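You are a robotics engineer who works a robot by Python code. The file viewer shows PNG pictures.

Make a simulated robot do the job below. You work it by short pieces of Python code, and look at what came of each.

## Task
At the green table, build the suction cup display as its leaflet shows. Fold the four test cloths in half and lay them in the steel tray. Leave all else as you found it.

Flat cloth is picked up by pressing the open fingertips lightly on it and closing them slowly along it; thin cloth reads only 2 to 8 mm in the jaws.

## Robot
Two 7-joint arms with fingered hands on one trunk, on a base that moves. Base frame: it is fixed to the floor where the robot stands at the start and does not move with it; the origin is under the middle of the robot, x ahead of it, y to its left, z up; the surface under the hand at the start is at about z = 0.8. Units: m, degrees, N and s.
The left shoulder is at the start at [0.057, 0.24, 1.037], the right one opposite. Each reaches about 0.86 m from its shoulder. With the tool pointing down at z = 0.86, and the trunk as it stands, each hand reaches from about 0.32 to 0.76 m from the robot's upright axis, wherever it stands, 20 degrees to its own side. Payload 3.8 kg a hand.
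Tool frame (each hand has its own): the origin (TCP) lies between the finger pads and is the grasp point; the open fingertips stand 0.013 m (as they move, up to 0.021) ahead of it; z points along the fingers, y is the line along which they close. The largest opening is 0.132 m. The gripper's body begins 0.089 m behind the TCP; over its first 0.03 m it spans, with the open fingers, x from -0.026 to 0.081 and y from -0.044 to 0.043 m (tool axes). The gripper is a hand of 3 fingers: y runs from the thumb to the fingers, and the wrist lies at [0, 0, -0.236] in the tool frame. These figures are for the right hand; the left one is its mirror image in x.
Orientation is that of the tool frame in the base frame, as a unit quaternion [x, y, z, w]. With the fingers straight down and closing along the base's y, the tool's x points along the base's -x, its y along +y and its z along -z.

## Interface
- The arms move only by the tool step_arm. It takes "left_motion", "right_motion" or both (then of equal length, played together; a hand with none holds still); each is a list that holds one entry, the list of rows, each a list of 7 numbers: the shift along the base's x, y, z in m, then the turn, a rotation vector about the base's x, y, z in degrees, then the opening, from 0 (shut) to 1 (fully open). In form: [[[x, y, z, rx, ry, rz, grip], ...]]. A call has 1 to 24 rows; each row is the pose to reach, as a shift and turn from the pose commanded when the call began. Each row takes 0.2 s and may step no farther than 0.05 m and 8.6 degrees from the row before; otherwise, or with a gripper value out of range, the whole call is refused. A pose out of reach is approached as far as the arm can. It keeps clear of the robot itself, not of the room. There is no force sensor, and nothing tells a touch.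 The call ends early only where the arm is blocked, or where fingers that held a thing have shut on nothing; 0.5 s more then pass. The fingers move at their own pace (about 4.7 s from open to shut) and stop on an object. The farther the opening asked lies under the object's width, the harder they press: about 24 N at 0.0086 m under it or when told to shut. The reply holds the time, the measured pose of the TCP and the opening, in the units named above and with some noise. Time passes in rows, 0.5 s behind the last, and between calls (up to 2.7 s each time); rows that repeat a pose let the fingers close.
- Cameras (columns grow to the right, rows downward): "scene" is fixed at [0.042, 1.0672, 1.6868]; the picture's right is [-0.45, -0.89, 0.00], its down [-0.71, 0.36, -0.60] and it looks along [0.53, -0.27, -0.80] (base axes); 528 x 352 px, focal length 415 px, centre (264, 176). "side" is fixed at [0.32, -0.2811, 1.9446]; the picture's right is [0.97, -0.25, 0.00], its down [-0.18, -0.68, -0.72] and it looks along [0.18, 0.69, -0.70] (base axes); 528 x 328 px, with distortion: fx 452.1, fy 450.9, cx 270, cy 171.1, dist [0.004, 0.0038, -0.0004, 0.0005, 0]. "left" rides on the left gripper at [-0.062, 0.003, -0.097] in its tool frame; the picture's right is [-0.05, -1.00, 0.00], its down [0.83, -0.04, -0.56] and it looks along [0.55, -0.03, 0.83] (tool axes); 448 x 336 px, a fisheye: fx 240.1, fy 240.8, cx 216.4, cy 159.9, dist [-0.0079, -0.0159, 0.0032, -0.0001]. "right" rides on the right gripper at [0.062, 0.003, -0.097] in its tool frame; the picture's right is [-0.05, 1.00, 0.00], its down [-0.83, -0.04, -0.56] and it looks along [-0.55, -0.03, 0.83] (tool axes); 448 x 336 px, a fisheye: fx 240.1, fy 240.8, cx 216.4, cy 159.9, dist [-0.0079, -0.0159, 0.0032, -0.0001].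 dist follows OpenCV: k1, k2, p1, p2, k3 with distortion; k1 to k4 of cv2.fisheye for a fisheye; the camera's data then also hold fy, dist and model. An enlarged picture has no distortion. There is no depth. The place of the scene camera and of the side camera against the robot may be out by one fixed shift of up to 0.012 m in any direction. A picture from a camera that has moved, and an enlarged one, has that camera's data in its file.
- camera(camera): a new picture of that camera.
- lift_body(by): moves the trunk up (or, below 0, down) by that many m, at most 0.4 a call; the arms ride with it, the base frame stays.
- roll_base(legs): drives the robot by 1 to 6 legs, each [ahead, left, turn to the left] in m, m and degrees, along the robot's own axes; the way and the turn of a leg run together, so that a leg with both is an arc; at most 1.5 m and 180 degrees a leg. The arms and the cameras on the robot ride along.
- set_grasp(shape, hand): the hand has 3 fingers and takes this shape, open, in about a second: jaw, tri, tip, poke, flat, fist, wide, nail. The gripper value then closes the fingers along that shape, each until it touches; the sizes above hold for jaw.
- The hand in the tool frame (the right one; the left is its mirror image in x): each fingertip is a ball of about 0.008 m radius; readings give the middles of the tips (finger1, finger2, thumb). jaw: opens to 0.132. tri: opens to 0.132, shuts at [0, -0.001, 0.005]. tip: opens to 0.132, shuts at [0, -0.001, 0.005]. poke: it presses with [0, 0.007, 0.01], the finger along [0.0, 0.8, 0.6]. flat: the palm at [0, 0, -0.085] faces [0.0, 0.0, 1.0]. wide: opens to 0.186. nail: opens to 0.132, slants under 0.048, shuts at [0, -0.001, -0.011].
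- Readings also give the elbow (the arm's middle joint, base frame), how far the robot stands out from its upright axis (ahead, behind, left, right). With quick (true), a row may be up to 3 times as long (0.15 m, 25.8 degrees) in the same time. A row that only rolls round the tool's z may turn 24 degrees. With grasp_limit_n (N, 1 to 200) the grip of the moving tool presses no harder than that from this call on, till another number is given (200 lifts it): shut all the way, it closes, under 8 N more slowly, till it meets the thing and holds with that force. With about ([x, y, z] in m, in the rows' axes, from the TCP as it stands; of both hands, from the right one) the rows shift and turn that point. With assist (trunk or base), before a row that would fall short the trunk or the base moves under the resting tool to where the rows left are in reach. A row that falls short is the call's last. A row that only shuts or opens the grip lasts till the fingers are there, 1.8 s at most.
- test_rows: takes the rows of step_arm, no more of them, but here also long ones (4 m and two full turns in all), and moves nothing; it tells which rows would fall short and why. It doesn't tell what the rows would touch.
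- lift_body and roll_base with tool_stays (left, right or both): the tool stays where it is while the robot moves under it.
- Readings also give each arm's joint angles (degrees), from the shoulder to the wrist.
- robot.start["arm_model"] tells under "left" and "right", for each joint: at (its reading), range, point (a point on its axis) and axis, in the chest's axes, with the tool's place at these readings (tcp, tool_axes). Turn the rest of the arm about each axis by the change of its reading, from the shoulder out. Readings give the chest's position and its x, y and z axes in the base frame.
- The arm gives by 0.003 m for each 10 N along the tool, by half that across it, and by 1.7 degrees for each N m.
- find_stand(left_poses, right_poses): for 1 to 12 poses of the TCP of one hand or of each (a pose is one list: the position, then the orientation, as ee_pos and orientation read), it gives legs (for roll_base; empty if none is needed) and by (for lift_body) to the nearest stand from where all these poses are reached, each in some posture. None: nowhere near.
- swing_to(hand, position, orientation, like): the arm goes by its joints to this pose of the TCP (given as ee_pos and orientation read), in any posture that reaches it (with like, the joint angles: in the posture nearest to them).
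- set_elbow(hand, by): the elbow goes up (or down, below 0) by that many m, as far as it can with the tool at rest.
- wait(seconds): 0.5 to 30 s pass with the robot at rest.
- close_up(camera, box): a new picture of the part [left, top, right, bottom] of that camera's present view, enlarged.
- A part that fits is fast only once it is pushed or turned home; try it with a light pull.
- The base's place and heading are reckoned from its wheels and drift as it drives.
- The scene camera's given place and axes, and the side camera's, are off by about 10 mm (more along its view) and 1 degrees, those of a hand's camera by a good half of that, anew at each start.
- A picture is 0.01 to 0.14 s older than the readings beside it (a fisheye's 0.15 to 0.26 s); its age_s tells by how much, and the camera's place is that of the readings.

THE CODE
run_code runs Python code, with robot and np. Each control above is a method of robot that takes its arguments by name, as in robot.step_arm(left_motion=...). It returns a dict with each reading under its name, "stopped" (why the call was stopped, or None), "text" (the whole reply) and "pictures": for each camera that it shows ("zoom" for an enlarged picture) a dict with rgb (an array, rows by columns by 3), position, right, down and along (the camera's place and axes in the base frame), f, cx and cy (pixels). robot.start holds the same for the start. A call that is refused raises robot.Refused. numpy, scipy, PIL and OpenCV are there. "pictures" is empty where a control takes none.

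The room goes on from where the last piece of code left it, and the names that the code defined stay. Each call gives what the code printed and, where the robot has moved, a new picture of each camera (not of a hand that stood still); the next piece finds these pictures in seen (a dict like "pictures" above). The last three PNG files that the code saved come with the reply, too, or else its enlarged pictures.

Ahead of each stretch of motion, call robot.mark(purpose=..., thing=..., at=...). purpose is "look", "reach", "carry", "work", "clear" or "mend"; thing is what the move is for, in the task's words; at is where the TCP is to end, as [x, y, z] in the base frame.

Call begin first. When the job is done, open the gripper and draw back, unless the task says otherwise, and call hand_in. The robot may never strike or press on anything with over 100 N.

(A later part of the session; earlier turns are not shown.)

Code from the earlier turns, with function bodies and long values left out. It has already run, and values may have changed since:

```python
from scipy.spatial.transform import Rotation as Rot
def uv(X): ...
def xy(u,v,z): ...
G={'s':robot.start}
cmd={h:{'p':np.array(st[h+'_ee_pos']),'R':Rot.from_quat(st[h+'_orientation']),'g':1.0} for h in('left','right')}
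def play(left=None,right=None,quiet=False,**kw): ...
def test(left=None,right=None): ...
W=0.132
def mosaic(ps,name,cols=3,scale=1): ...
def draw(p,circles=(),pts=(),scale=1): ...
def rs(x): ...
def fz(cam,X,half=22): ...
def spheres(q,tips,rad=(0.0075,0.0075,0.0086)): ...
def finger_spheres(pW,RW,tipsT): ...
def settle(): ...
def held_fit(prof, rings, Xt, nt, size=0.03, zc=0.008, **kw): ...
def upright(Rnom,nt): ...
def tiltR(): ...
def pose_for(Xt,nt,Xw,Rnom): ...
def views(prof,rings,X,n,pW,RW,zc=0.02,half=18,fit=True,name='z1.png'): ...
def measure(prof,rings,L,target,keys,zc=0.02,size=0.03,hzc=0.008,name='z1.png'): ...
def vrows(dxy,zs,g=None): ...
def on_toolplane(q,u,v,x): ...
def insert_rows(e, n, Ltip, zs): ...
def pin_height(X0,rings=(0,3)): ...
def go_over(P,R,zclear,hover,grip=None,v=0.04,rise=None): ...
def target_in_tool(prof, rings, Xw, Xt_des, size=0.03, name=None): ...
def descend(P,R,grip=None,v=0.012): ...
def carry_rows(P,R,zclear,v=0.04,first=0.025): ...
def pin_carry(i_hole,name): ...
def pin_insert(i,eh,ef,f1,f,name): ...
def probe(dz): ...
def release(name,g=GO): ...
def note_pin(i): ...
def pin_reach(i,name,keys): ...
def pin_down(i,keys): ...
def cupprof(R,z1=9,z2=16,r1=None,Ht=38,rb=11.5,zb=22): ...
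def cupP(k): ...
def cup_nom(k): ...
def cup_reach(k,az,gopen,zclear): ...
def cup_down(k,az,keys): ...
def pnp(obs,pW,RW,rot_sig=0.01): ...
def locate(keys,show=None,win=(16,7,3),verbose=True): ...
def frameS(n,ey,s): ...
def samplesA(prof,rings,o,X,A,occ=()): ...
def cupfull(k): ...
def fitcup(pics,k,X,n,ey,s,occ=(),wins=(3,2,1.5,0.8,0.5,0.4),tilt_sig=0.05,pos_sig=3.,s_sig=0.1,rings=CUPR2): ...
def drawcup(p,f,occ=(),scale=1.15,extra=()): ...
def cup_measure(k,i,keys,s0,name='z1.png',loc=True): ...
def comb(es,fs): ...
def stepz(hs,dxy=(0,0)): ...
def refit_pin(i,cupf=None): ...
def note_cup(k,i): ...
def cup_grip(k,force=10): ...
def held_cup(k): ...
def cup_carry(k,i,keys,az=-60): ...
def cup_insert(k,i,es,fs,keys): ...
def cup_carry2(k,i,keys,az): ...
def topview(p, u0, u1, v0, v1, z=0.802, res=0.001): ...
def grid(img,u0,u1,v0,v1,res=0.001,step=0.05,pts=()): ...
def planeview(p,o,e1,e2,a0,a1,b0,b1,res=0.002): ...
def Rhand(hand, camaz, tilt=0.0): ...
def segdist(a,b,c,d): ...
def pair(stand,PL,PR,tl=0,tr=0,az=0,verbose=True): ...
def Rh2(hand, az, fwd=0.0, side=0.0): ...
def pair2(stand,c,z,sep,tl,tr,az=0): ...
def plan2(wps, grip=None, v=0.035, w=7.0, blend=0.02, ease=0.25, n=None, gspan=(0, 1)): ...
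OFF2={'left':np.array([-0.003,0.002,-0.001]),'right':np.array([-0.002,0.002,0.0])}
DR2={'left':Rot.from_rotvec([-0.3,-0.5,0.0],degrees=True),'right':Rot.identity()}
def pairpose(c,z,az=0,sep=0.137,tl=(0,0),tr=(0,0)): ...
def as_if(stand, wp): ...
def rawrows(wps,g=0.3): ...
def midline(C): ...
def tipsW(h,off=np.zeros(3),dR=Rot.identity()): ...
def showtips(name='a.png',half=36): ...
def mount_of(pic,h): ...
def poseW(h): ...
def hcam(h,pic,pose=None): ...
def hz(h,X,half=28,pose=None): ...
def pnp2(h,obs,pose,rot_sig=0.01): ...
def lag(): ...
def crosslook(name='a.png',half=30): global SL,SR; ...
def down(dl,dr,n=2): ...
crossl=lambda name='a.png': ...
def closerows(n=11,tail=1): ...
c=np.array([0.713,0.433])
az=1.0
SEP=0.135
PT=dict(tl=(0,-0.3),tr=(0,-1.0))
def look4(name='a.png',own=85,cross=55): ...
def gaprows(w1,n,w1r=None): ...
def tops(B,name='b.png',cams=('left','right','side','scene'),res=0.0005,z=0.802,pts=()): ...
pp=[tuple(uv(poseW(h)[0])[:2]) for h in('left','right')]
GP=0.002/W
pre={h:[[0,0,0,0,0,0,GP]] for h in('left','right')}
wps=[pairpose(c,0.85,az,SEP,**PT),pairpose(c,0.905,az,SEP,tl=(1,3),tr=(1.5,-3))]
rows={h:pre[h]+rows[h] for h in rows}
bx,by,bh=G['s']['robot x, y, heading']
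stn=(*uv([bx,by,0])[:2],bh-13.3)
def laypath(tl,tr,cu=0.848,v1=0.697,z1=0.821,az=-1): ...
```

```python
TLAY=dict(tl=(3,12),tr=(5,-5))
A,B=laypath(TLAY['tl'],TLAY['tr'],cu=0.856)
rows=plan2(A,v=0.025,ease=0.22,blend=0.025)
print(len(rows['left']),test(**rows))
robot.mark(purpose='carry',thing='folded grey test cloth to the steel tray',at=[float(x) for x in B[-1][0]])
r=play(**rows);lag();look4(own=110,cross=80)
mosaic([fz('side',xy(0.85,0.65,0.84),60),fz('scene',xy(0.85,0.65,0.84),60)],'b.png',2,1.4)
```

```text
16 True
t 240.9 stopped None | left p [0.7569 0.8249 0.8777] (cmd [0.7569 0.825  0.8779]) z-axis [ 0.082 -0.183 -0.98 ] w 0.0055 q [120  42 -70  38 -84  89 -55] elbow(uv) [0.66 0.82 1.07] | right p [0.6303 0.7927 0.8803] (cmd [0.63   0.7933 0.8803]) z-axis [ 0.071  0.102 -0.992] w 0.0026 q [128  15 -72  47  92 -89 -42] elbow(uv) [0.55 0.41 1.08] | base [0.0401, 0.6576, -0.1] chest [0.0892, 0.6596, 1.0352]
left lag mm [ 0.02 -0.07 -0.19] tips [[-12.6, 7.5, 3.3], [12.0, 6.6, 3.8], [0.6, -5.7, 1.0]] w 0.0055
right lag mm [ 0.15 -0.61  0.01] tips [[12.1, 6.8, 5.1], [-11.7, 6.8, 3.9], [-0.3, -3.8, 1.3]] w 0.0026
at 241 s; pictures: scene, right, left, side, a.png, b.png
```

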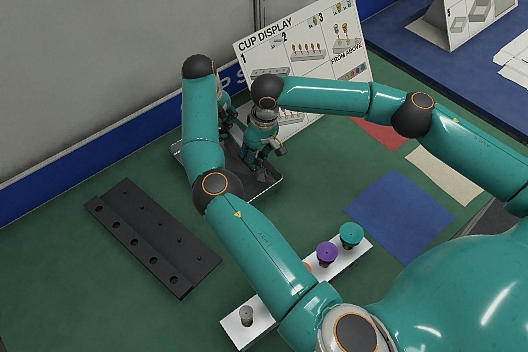

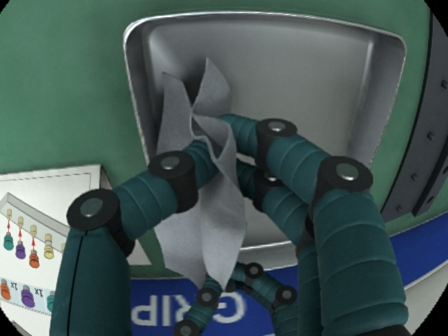

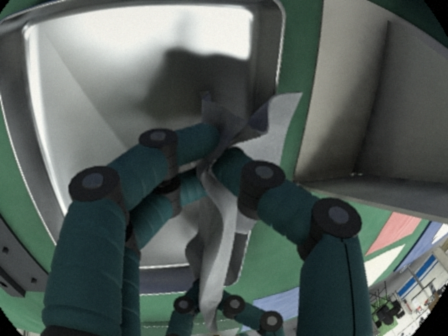

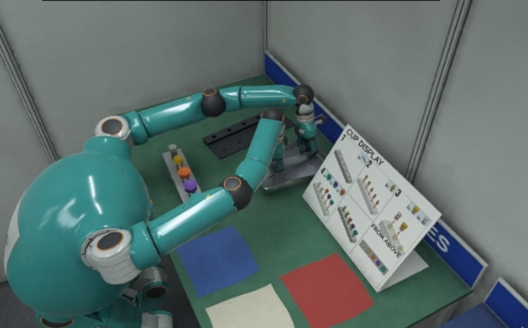

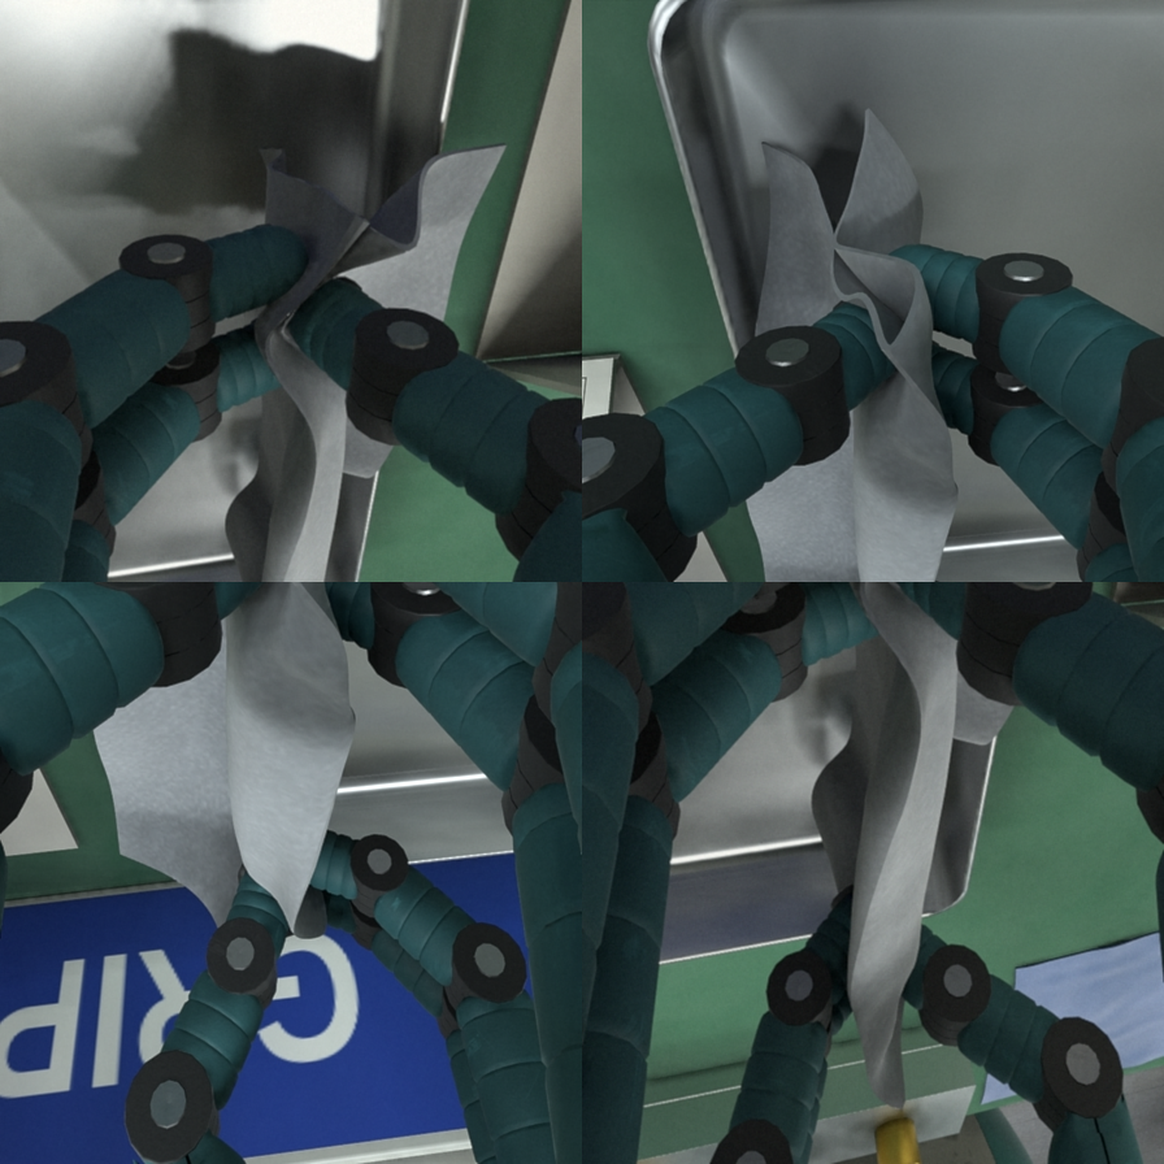

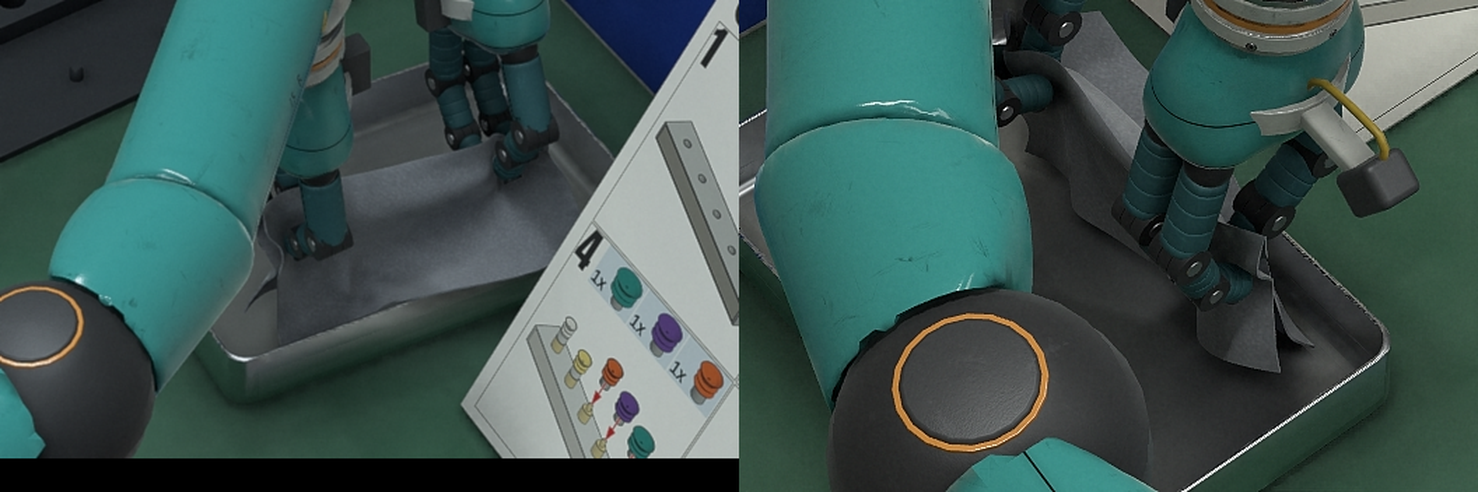

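```python
cu=0.856;v1=0.699
B=[pairpose((cu,v1+dv),z,-1,SEP,**TLAY) for dv,z in((-0.052,0.861),(-0.035,0.844),(-0.015,0.830),(0,0.823))]
rows=plan2(B,v=0.013,ease=0.2,blend=0.01)
print(len(rows['left']),test(**rows))
r=play(**rows);lag();look4(own=130,cross=80)
mosaic([fz('side',xy(0.85,0.67,0.82),60),fz('scene',xy(0.85,0.67,0.82),60)],'b.png',2,1.4)
```

```text
9 True
t 243.0 stopped None | left p [0.7404 0.8928 0.8237] (cmd [0.7408 0.8931 0.8239]) z-axis [ 0.082 -0.184 -0.98 ] w 0.0055 q [111  53 -69  50 -84  84 -56] elbow(uv) [0.66 0.89 1.04] | right p [0.6135 0.8611 0.8259] (cmd [0.6139 0.8614 0.8263]) z-axis [ 0.067  0.1   -0.993] w 0.0026 q [128  -3 -72  25  89 -85 -48] elbow(uv) [0.53 0.5  1.05] | base [0.0401, 0.6576, -0.1] chest [0.0891, 0.6597, 1.0352]
left lag mm [-0.41 -0.2  -0.19] tips [[-12.6, 7.5, 3.3], [12.0, 6.6, 3.8], [0.6, -5.7, 1.0]] w 0.0055
right lag mm [-0.46 -0.18 -0.39] tips [[12.1, 6.8, 5.1], [-11.7, 6.8, 3.9], [-0.3, -3.8, 1.3]] w 0.0026
at 243 s; pictures: scene, right, left, side, a.png, b.png
```

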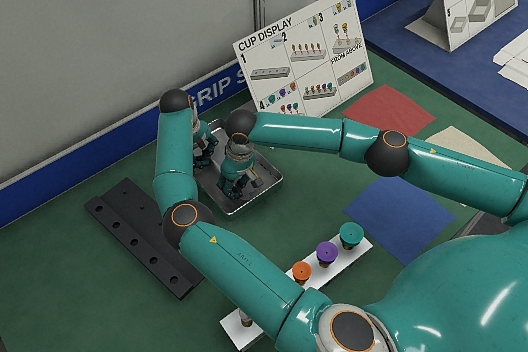

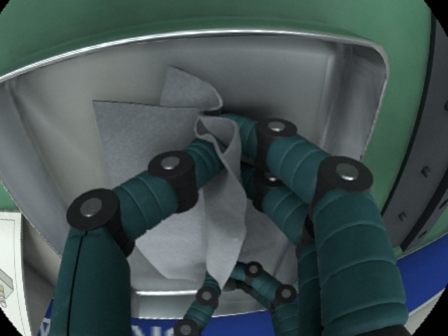

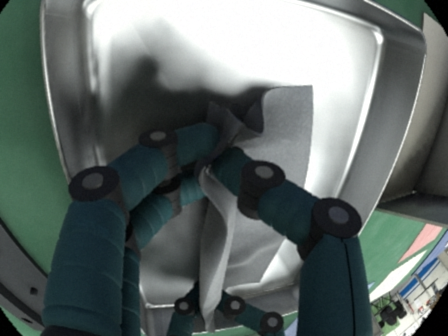

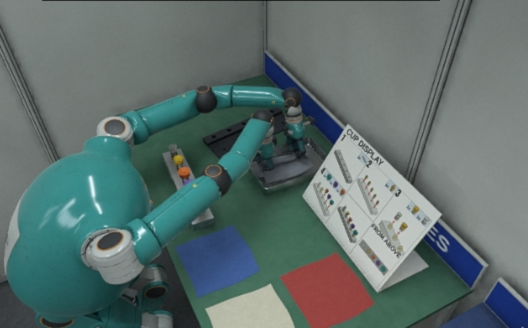

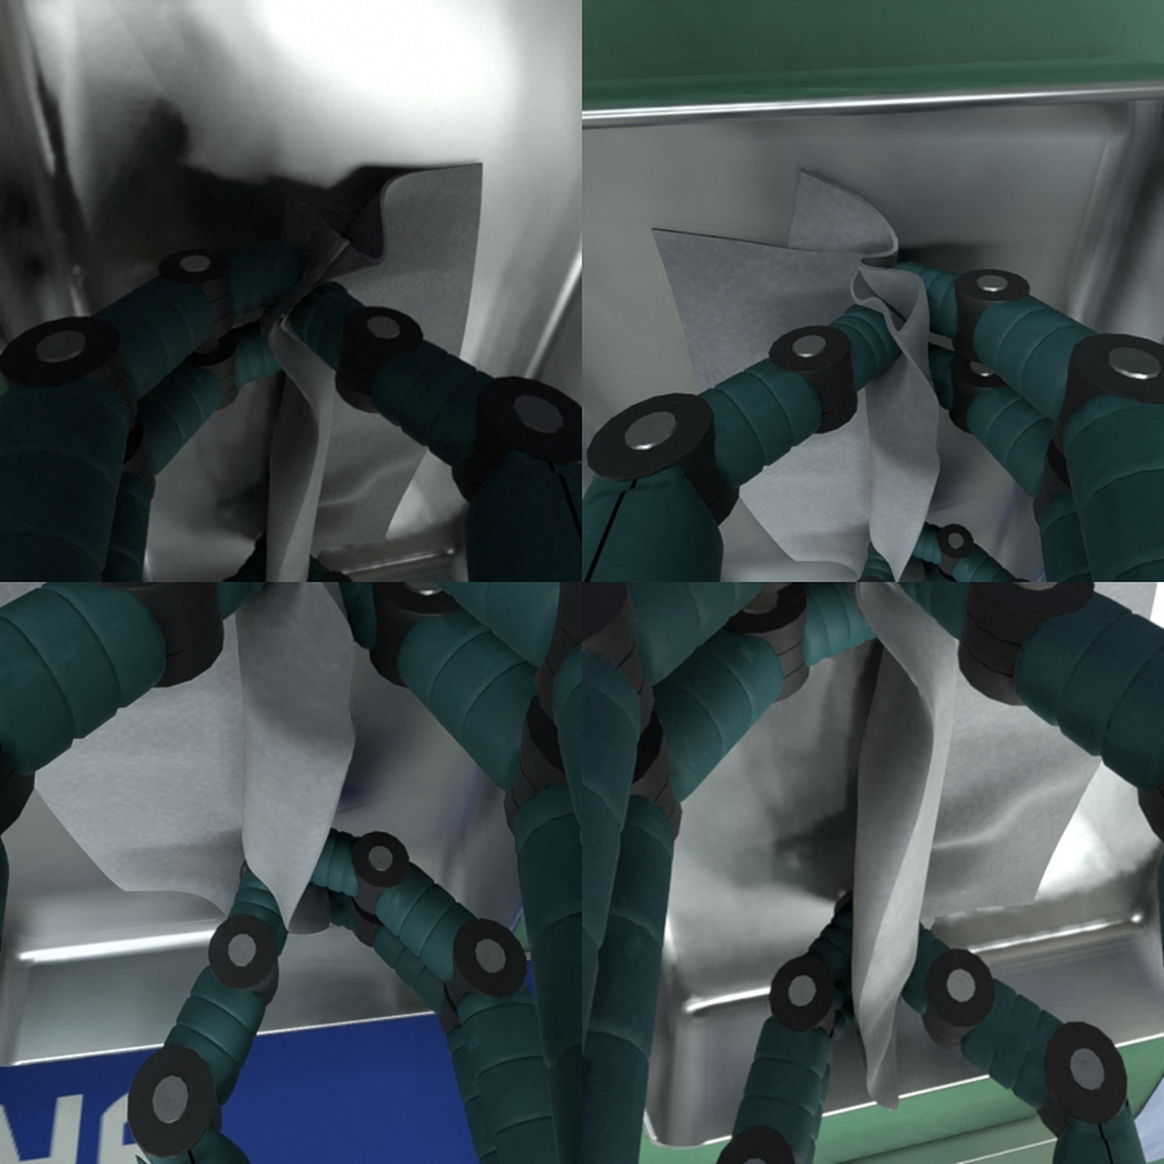

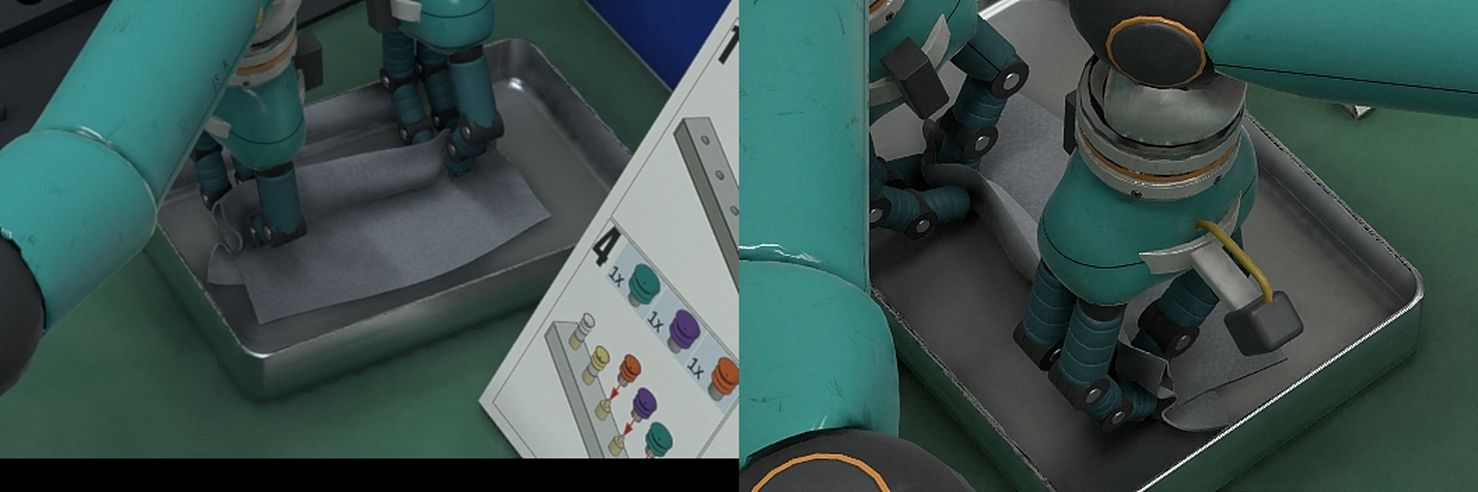

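```python
G1=0.032/W
r1=plan2([pairpose((cu,v1+0.012),0.829,-1,SEP,**TLAY)],grip=G1,n=6,ease=0.)
top=dict(tl=(3,12),tr=(6,-9))
r2=rawrows([pairpose((cu,v1+0.02),0.838,-1,SEP,**TLAY),pairpose((cu,v1+0.025),0.852,-1,SEP,tl=(3,12),tr=(5.5,-7)),pairpose((cu-0.004,v1+0.022),0.872,-1,SEP,**top),pairpose((cu-0.012,v1+0.01),0.895,-1,SEP,**top),pairpose((cu-0.02,v1-0.002),0.912,-1,SEP,**top),pairpose((cu-0.024,v1-0.008),0.92,-1,SEP,**top)],g=G1)
rows={h:r1[h]+r2[h] for h in r1}
ok=test(**rows);print(ok)
if ok:
    robot.mark(purpose='clear',thing='folded grey test cloth in the steel tray',at=[float(x) for x in cmd['left']['p']+rows['left'][-1][:3]])
    r=play(**rows);lag()
    tops((0.71,1.03,0.54,0.82),z=0.805)
```

```text
TEST: ['right hand would fall short: row 7, 8 (row 7: the arm is stretched; short by 0.013 m and 0.0 degrees; another posture of the arm reaches the last pose; with assist the robot looks for a place from which the rows are in reach)']
False
at 243 s; pictures: scene, side
```

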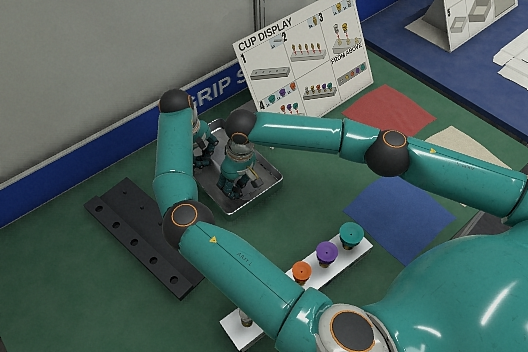

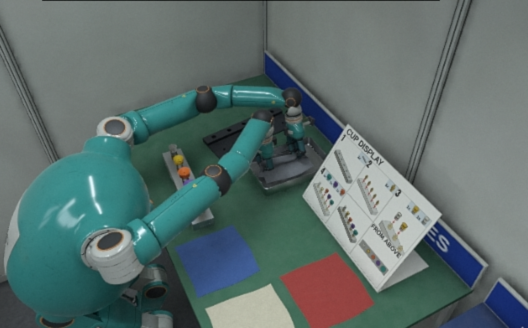

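```python
T2=dict(tl=(3,12),tr=(8,-10));top=dict(tl=(3,12),tr=(9,-12))
r1=plan2([pairpose((cu,v1+0.012),0.830,-1,SEP,**T2)],grip=G1,n=6,ease=0.)
r2=rawrows([pairpose((cu,v1+0.02),0.839,-1,SEP,**top),pairpose((cu,v1+0.025),0.853,-1,SEP,**top),pairpose((cu-0.004,v1+0.022),0.873,-1,SEP,**top),pairpose((cu-0.012,v1+0.01),0.895,-1,SEP,**top),pairpose((cu-0.02,v1-0.002),0.912,-1,SEP,**top),pairpose((cu-0.024,v1-0.008),0.92,-1,SEP,**top)],g=G1)
rows={h:r1[h]+r2[h] for h in r1}
ok=test(**rows);print(ok)
if ok:
    robot.mark(purpose='clear',thing='folded grey test cloth in the steel tray',at=[float(x) for x in cmd['left']['p']+rows['left'][-1][:3]])
    r=play(**rows);lag()
    tops((0.71,1.03,0.54,0.82),z=0.805)
```

```text
True
t 245.8 stopped None | left p [0.7191 0.8792 0.9219] (cmd [0.7192 0.8798 0.9209]) z-axis [ 0.082 -0.183 -0.98 ] w 0.0319 q [119  56 -67  56 -82  93 -50] elbow(uv) [0.65 0.9  1.09] | right p [0.5916 0.8476 0.9238] (cmd [0.5924 0.8481 0.9234]) z-axis [ 0.11   0.235 -0.966] w 0.0316 q [132  16 -70  57  94 -84 -32] elbow(uv) [0.55 0.41 1.1 ] | base [0.0401, 0.6576, -0.1] chest [0.0891, 0.6596, 1.0349]
left lag mm [-0.27 -0.53  1.01] tips [[-11.9, 24.2, 5.4], [12.3, 24.7, 6.3], [0.3, -25.3, 3.7]] w 0.0319
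right lag mm [-0.87 -0.26  0.39] tips [[11.8, 24.2, 5.1], [-11.7, 24.2, 4.9], [-0.5, -24.7, 3.9]] w 0.0316
at 246 s; pictures: scene, right, left, side, b.png
```

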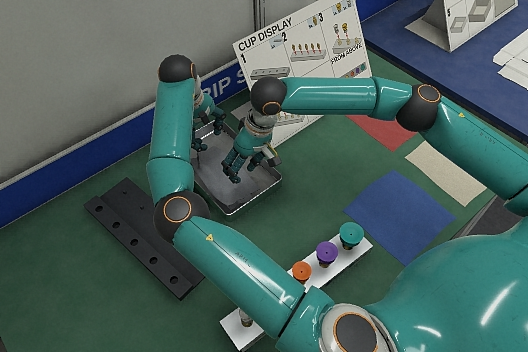

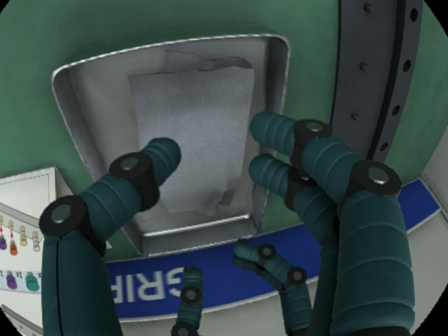

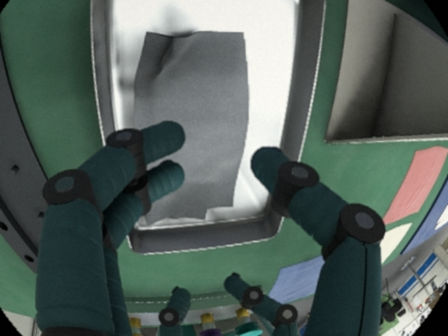

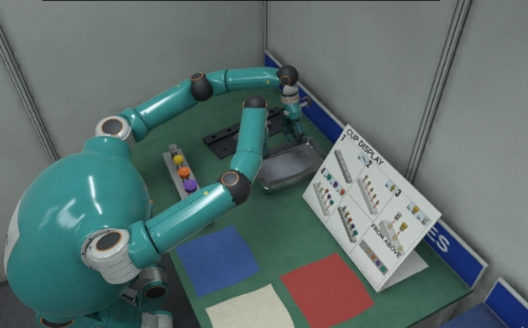

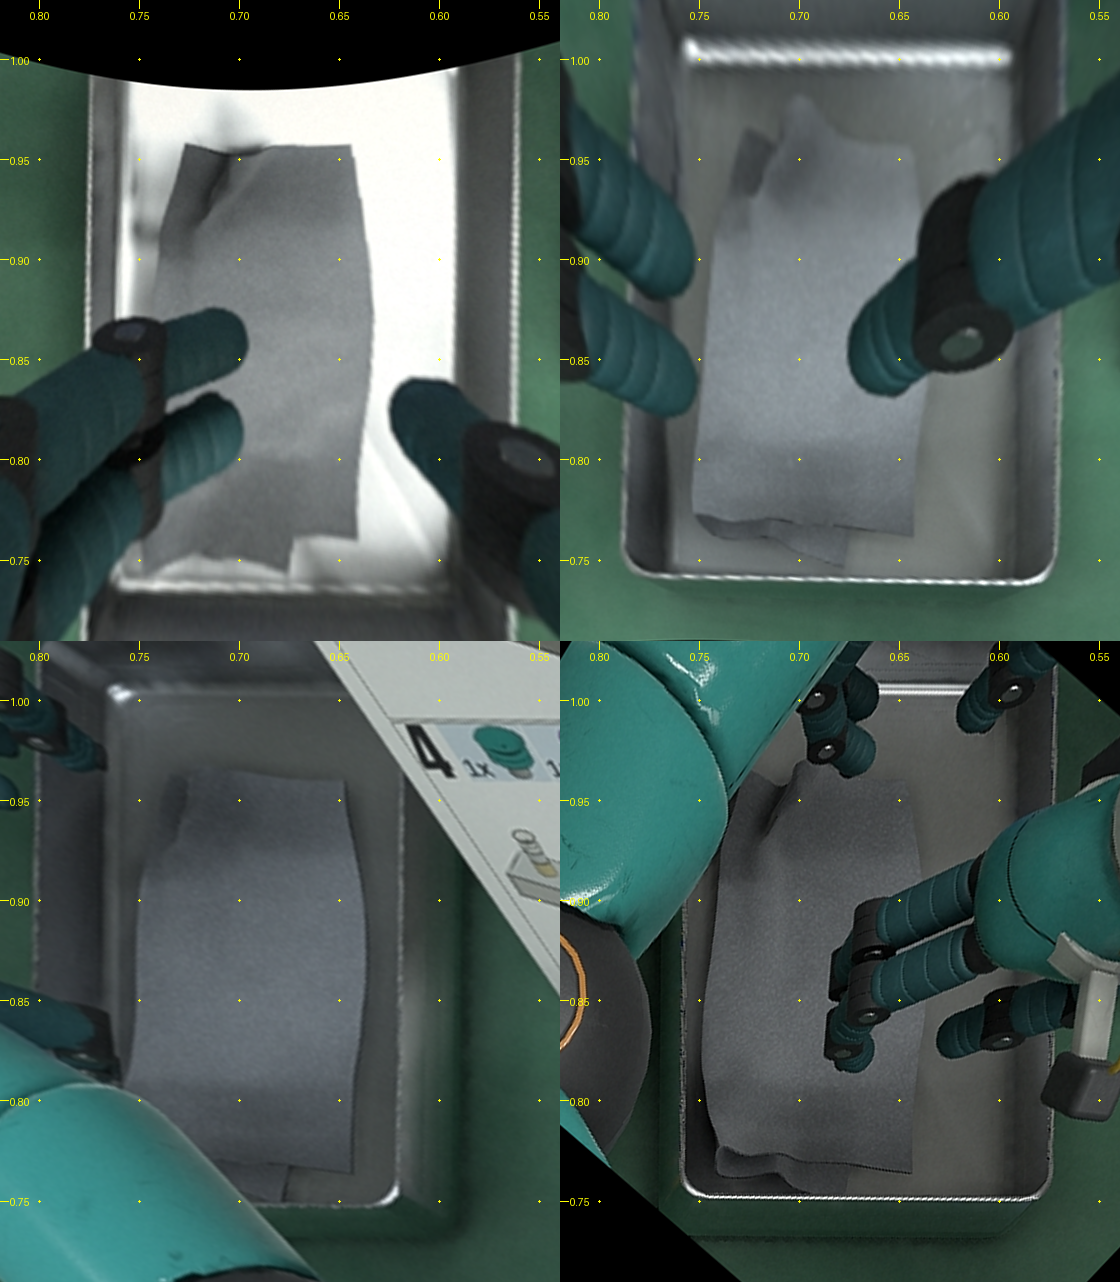

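```python
ims=[hz('left',xy(0.945,0.69,0.81),65),hz('right',xy(0.765,0.69,0.81),75),fz('scene',xy(0.77,0.69,0.81),32),fz('side',xy(0.93,0.69,0.81),28),hz('right',xy(0.95,0.69,0.81),45),hz('left',xy(0.765,0.69,0.81),55)]
mosaic(ims,'a.png',3,1.1)
```

```text
at 246 s; pictures: a.png
```

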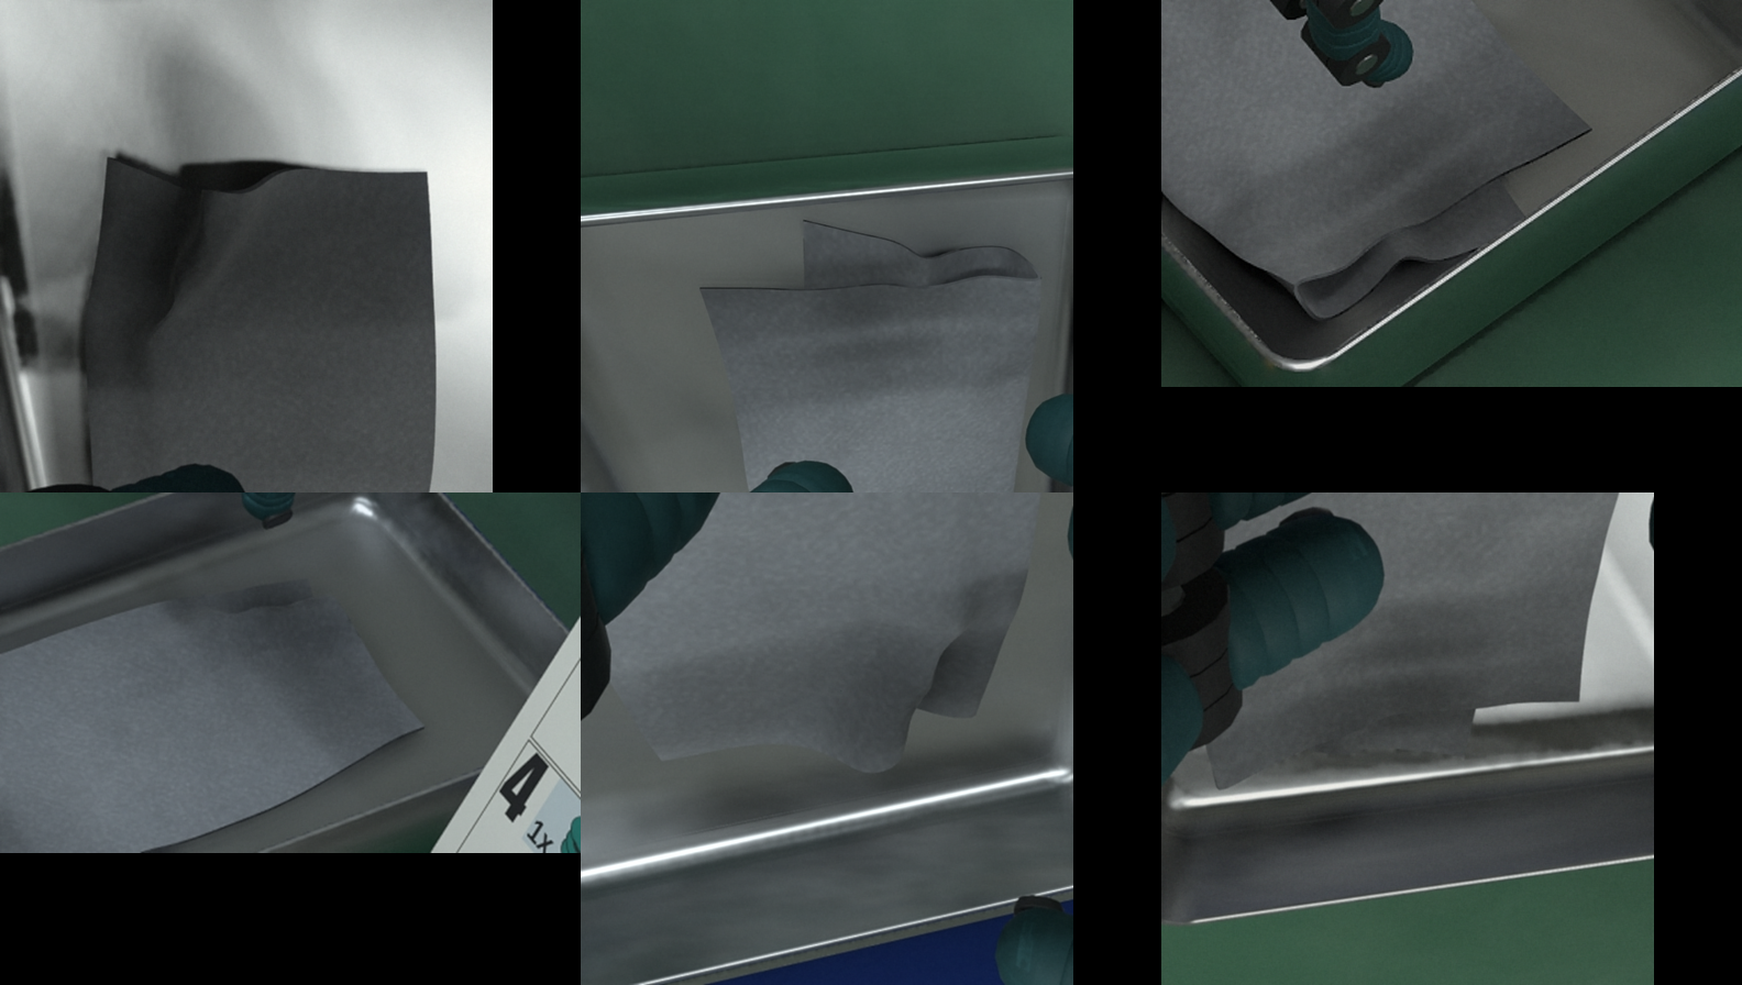

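```python
def gam(q,g=0.6,lo=0.5,hi=99.5):
    q=dict(q);a=q['rgb'].astype(float);l,h=np.percentile(a,lo),np.percentile(a,hi);q['rgb']=(255*np.clip((a-l)/(h-l),0,1)**g).astype(np.uint8);return q
a=hz('left',xy(0.955,0.68,0.807),40);b=hz('right',xy(0.86,0.66,0.807),70);c_=fz('scene',xy(0.86,0.67,0.807),45);d=fz('side',xy(0.86,0.67,0.807),40)
a2=dict(a);a2['rgb']=(255*np.clip(a['rgb']/110.,0,1)**0.8).astype(np.uint8)
mosaic([a2,gam(b,1),gam(c_,1),gam(d,1)],'a.png',2,1.4)
B=(0.715,0.815,0.62,0.78)
qr=hz('right',xy(0.755,0.695,0.807),70);qs=fz('scene',xy(0.755,0.695,0.81),34);qd=fz('side',xy(0.755,0.695,0.81),26)
ims=[]
for z in(0.805,0.839):
    for q in(qr,qs,qd): ims.append(grid(topview(gam(q,0.9),*B,z=z,res=0.0003),*B,res=0.0003,step=0.02))
mosaic(ims,'b.png',3,1)
```

```text
at 246 s; pictures: a.png, b.png
```

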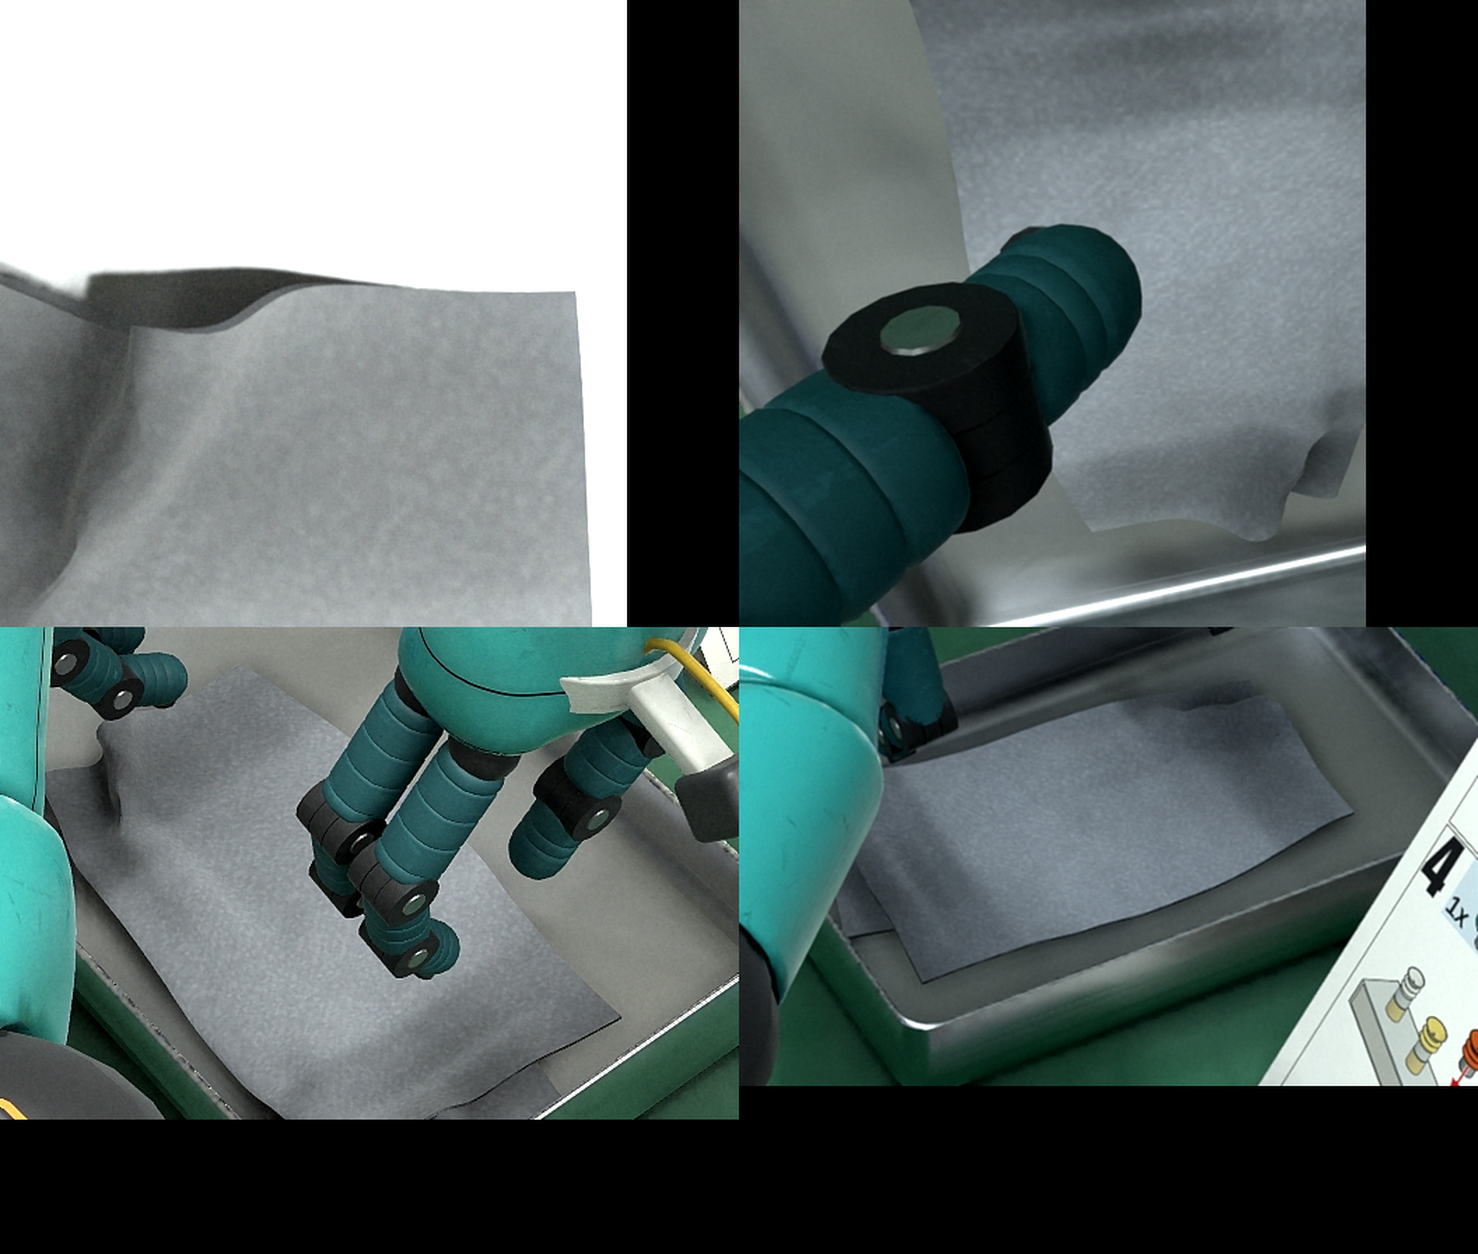

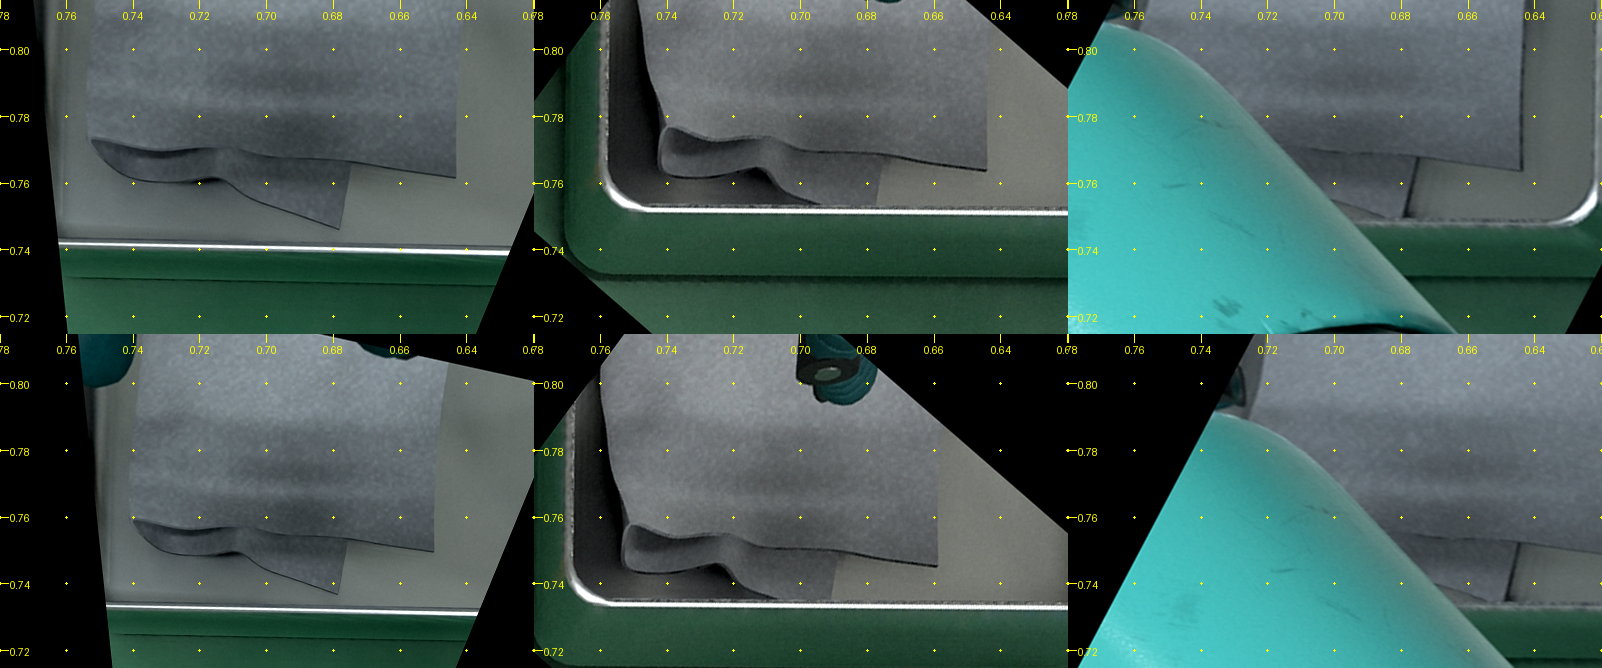

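```python
def tipsT(w): return np.array([[0.012,w/2+0.0085,0.005],[-0.012,w/2+0.0085,0.005],[0,-w/2-0.009,0.004]])
def wallclear(sph):
    m=1.
    for X,r in sph:
        u,v,z=uv(X);dz=max(0,z-0.839)
        for d in(u-0.7355,1.007-u,0.7655-v,v-0.590):
            m=min(m,np.hypot(max(d,0) if d>0 else (0 if d>-0.003 else -d-0.003),dz)-r)
    return m
def thumbpose(u,v,z,az,fwd,side,w):
    R=Rh2('right',az,fwd,side);T=tipsT(w);P=xy(u,v,z+0.0086)-R.apply(T[2]);return P,R
res=[]
for w in(0.015,0.02,0.032,0.045):
  for az in(0,-5,-10,-15,-20):
    for fwd in(2,-2,-6,-10):
        for side in(-12,-16,-20,-24):
            m=1;fl=1
            for (u,v) in((0.757,0.689),(0.760,0.665)):
                P,R=thumbpose(u,v,0.806,az,fwd,side,w);S_=finger_spheres(P,R,tipsT(w))
                m=min(m,wallclear(S_[:27]));fl=min(fl,min(X[2]-r for X,r in S_[:18]))
            res.append((round(m*1000,1),round(fl,4),w,az,fwd,side))
res=[x for x in res if x[1]>0.818];res.sort(reverse=True)
for x in res[:12]: print(x)
for f in(2,-2,-6): print([x for x in res if x[4]==f][:3])
```

```text
(np.float64(8.3), np.float64(0.8195), 0.032, -10, -10, -20)
(np.float64(7.9), np.float64(0.828), 0.045, -5, -10, -24)
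(np.float64(7.4), np.float64(0.828), 0.045, -10, -10, -24)
(np.float64(7.4), np.float64(0.8227), 0.032, -10, -10, -24)
(np.float64(6.9), np.float64(0.8288), 0.045, -5, -6, -24)
(np.float64(6.3), np.float64(0.8227), 0.032, -5, -10, -24)
(np.float64(6.2), np.float64(0.8203), 0.032, -10, -6, -20)
(np.float64(6.1), np.float64(0.8195), 0.032, -5, -10, -20)
(np.float64(6.0), np.float64(0.8297), 0.045, -5, -2, -24)
(np.float64(5.8), np.float64(0.8239), 0.045, -10, -10, -20)
(np.float64(5.5), np.float64(0.8236), 0.032, -5, -6, -24)
(np.float64(5.5), np.float64(0.8203), 0.032, -5, -6, -20)
[(np.float64(4.3), np.float64(0.8256), 0.045, -5, 2, -20), (np.float64(4.3), np.float64(0.8212), 0.032, -5, 2, -20), (np.float64(3.8), np.float64(0.8297), 0.045, -5, 2, -24)]
[(np.float64(6.0), np.float64(0.8297), 0.045, -5, -2, -24), (np.float64(5.0), np.float64(0.8256), 0.045, -5, -2, -20), (np.float64(4.9), np.float64(0.8212), 0.032, -5, -2, -20)]
[(np.float64(6.9), np.float64(0.8288), 0.045, -5, -6, -24), (np.float64(6.2), np.float64(0.8203), 0.032, -10, -6, -20), (np.float64(5.5), np.float64(0.8236), 0.032, -5, -6, -24)]
at 246 s; pictures: none, as the robot has not moved
```

```python
showtips(half=30)
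ims=[]
for h,o in(('left','right'),('right','left')):
    T=tipsW(o,OFF2[o],DR2[o]);q=hz(h,T.mean(0),50);ims.append(draw(q,spheres(q,T)))
for h in('left','right'):
    q=hz(h,xy(0.7635,0.644,0.805),20);ims.append(draw(q,pts=[xy(0.7635,0.644,0.805)]))
    q=hz(h,xy(0.9595,0.645,0.805),20);ims.append(draw(q,pts=[xy(0.9595,0.645,0.805)]))
mosaic(ims,'b.png',3,1)
```

```text
at 246 s; pictures: a.png, b.png
```

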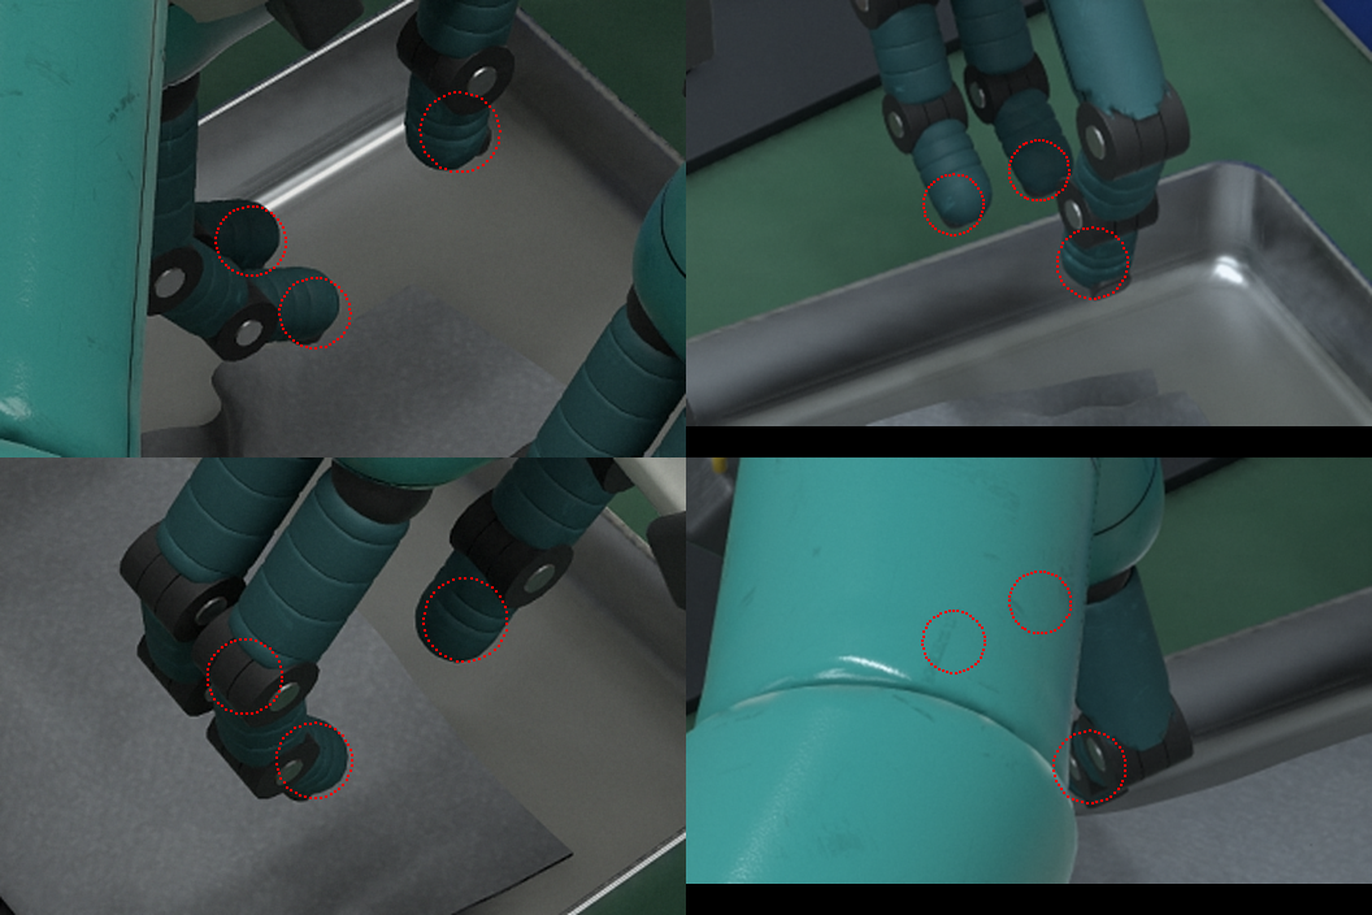

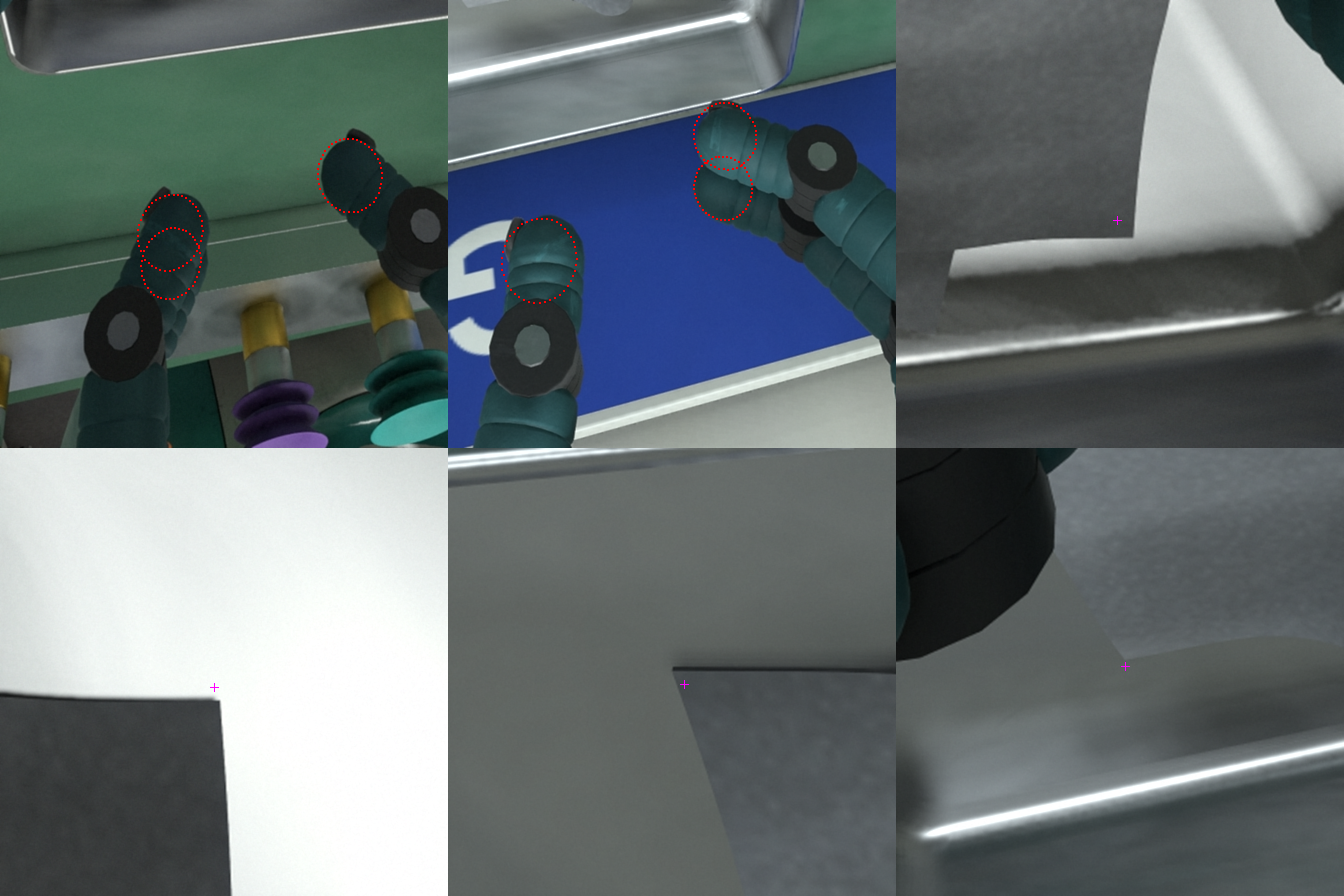

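```python
OFF2['right']=OFF2['right']+xy(0.0007,0.0008,0);OFF2['left']=OFF2['left']+xy(0.0015,0.0013,0)
def toldpose(h,P,R): return (P-OFF2[h],DR2[h].inv()*R)
RT=(-6,-2,-21,0.032)
def mendwp(zl,ur,vr,zr):
    RL=Rh2('left',-1,0,13);PL=xy(0.885,0.641,zl+0.0085)-RL.apply([0,0.0075,0.004])
    return toldpose('left',PL,RL)+toldpose('right',*thumbpose(ur,vr,zr,*RT))
wps=[mendwp(0.856,0.760,0.689,0.856),mendwp(0.813,0.758,0.689,0.813)]
rows=plan2(wps,v=0.014,w=5,ease=0.3,blend=0.012)
n=len(rows['left']);print(n)
for i,x in enumerate(rows['left']): x[6]=float(G1+(0.004/W-G1)*min(1,(i+1)/8))
# clearance along the way
for h in('left','right'):
    m=[]
    for x in rows[h]:
        P=cmd[h]['p']+x[:3]+OFF2[h];R=DR2[h]*Rot.from_rotvec(x[3:6],degrees=True)*cmd[h]['R'];m.append(round(1000*wallclear(finger_spheres(P,R,tipsT(x[6]*W))[:27]),1))
    print(h,m)
ok=test(**rows);print(ok)
```

```text
13
left [np.float64(77.5), np.float64(77.1), np.float64(76.7), np.float64(77.1), np.float64(69.2), np.float64(57.4), np.float64(45.6), np.float64(34.3), np.float64(26.1), np.float64(18.5), np.float64(13.2), np.float64(10.9), np.float64(10.3)]
right [np.float64(68.3), np.float64(65.4), np.float64(60.5), np.float64(53.8), np.float64(46.4), np.float64(39.2), np.float64(32.2), np.float64(24.1), np.float64(16.6), np.float64(10.9), np.float64(8.3), np.float64(6.9), np.float64(6.7)]
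True
at 246 s; pictures: scene, side
```

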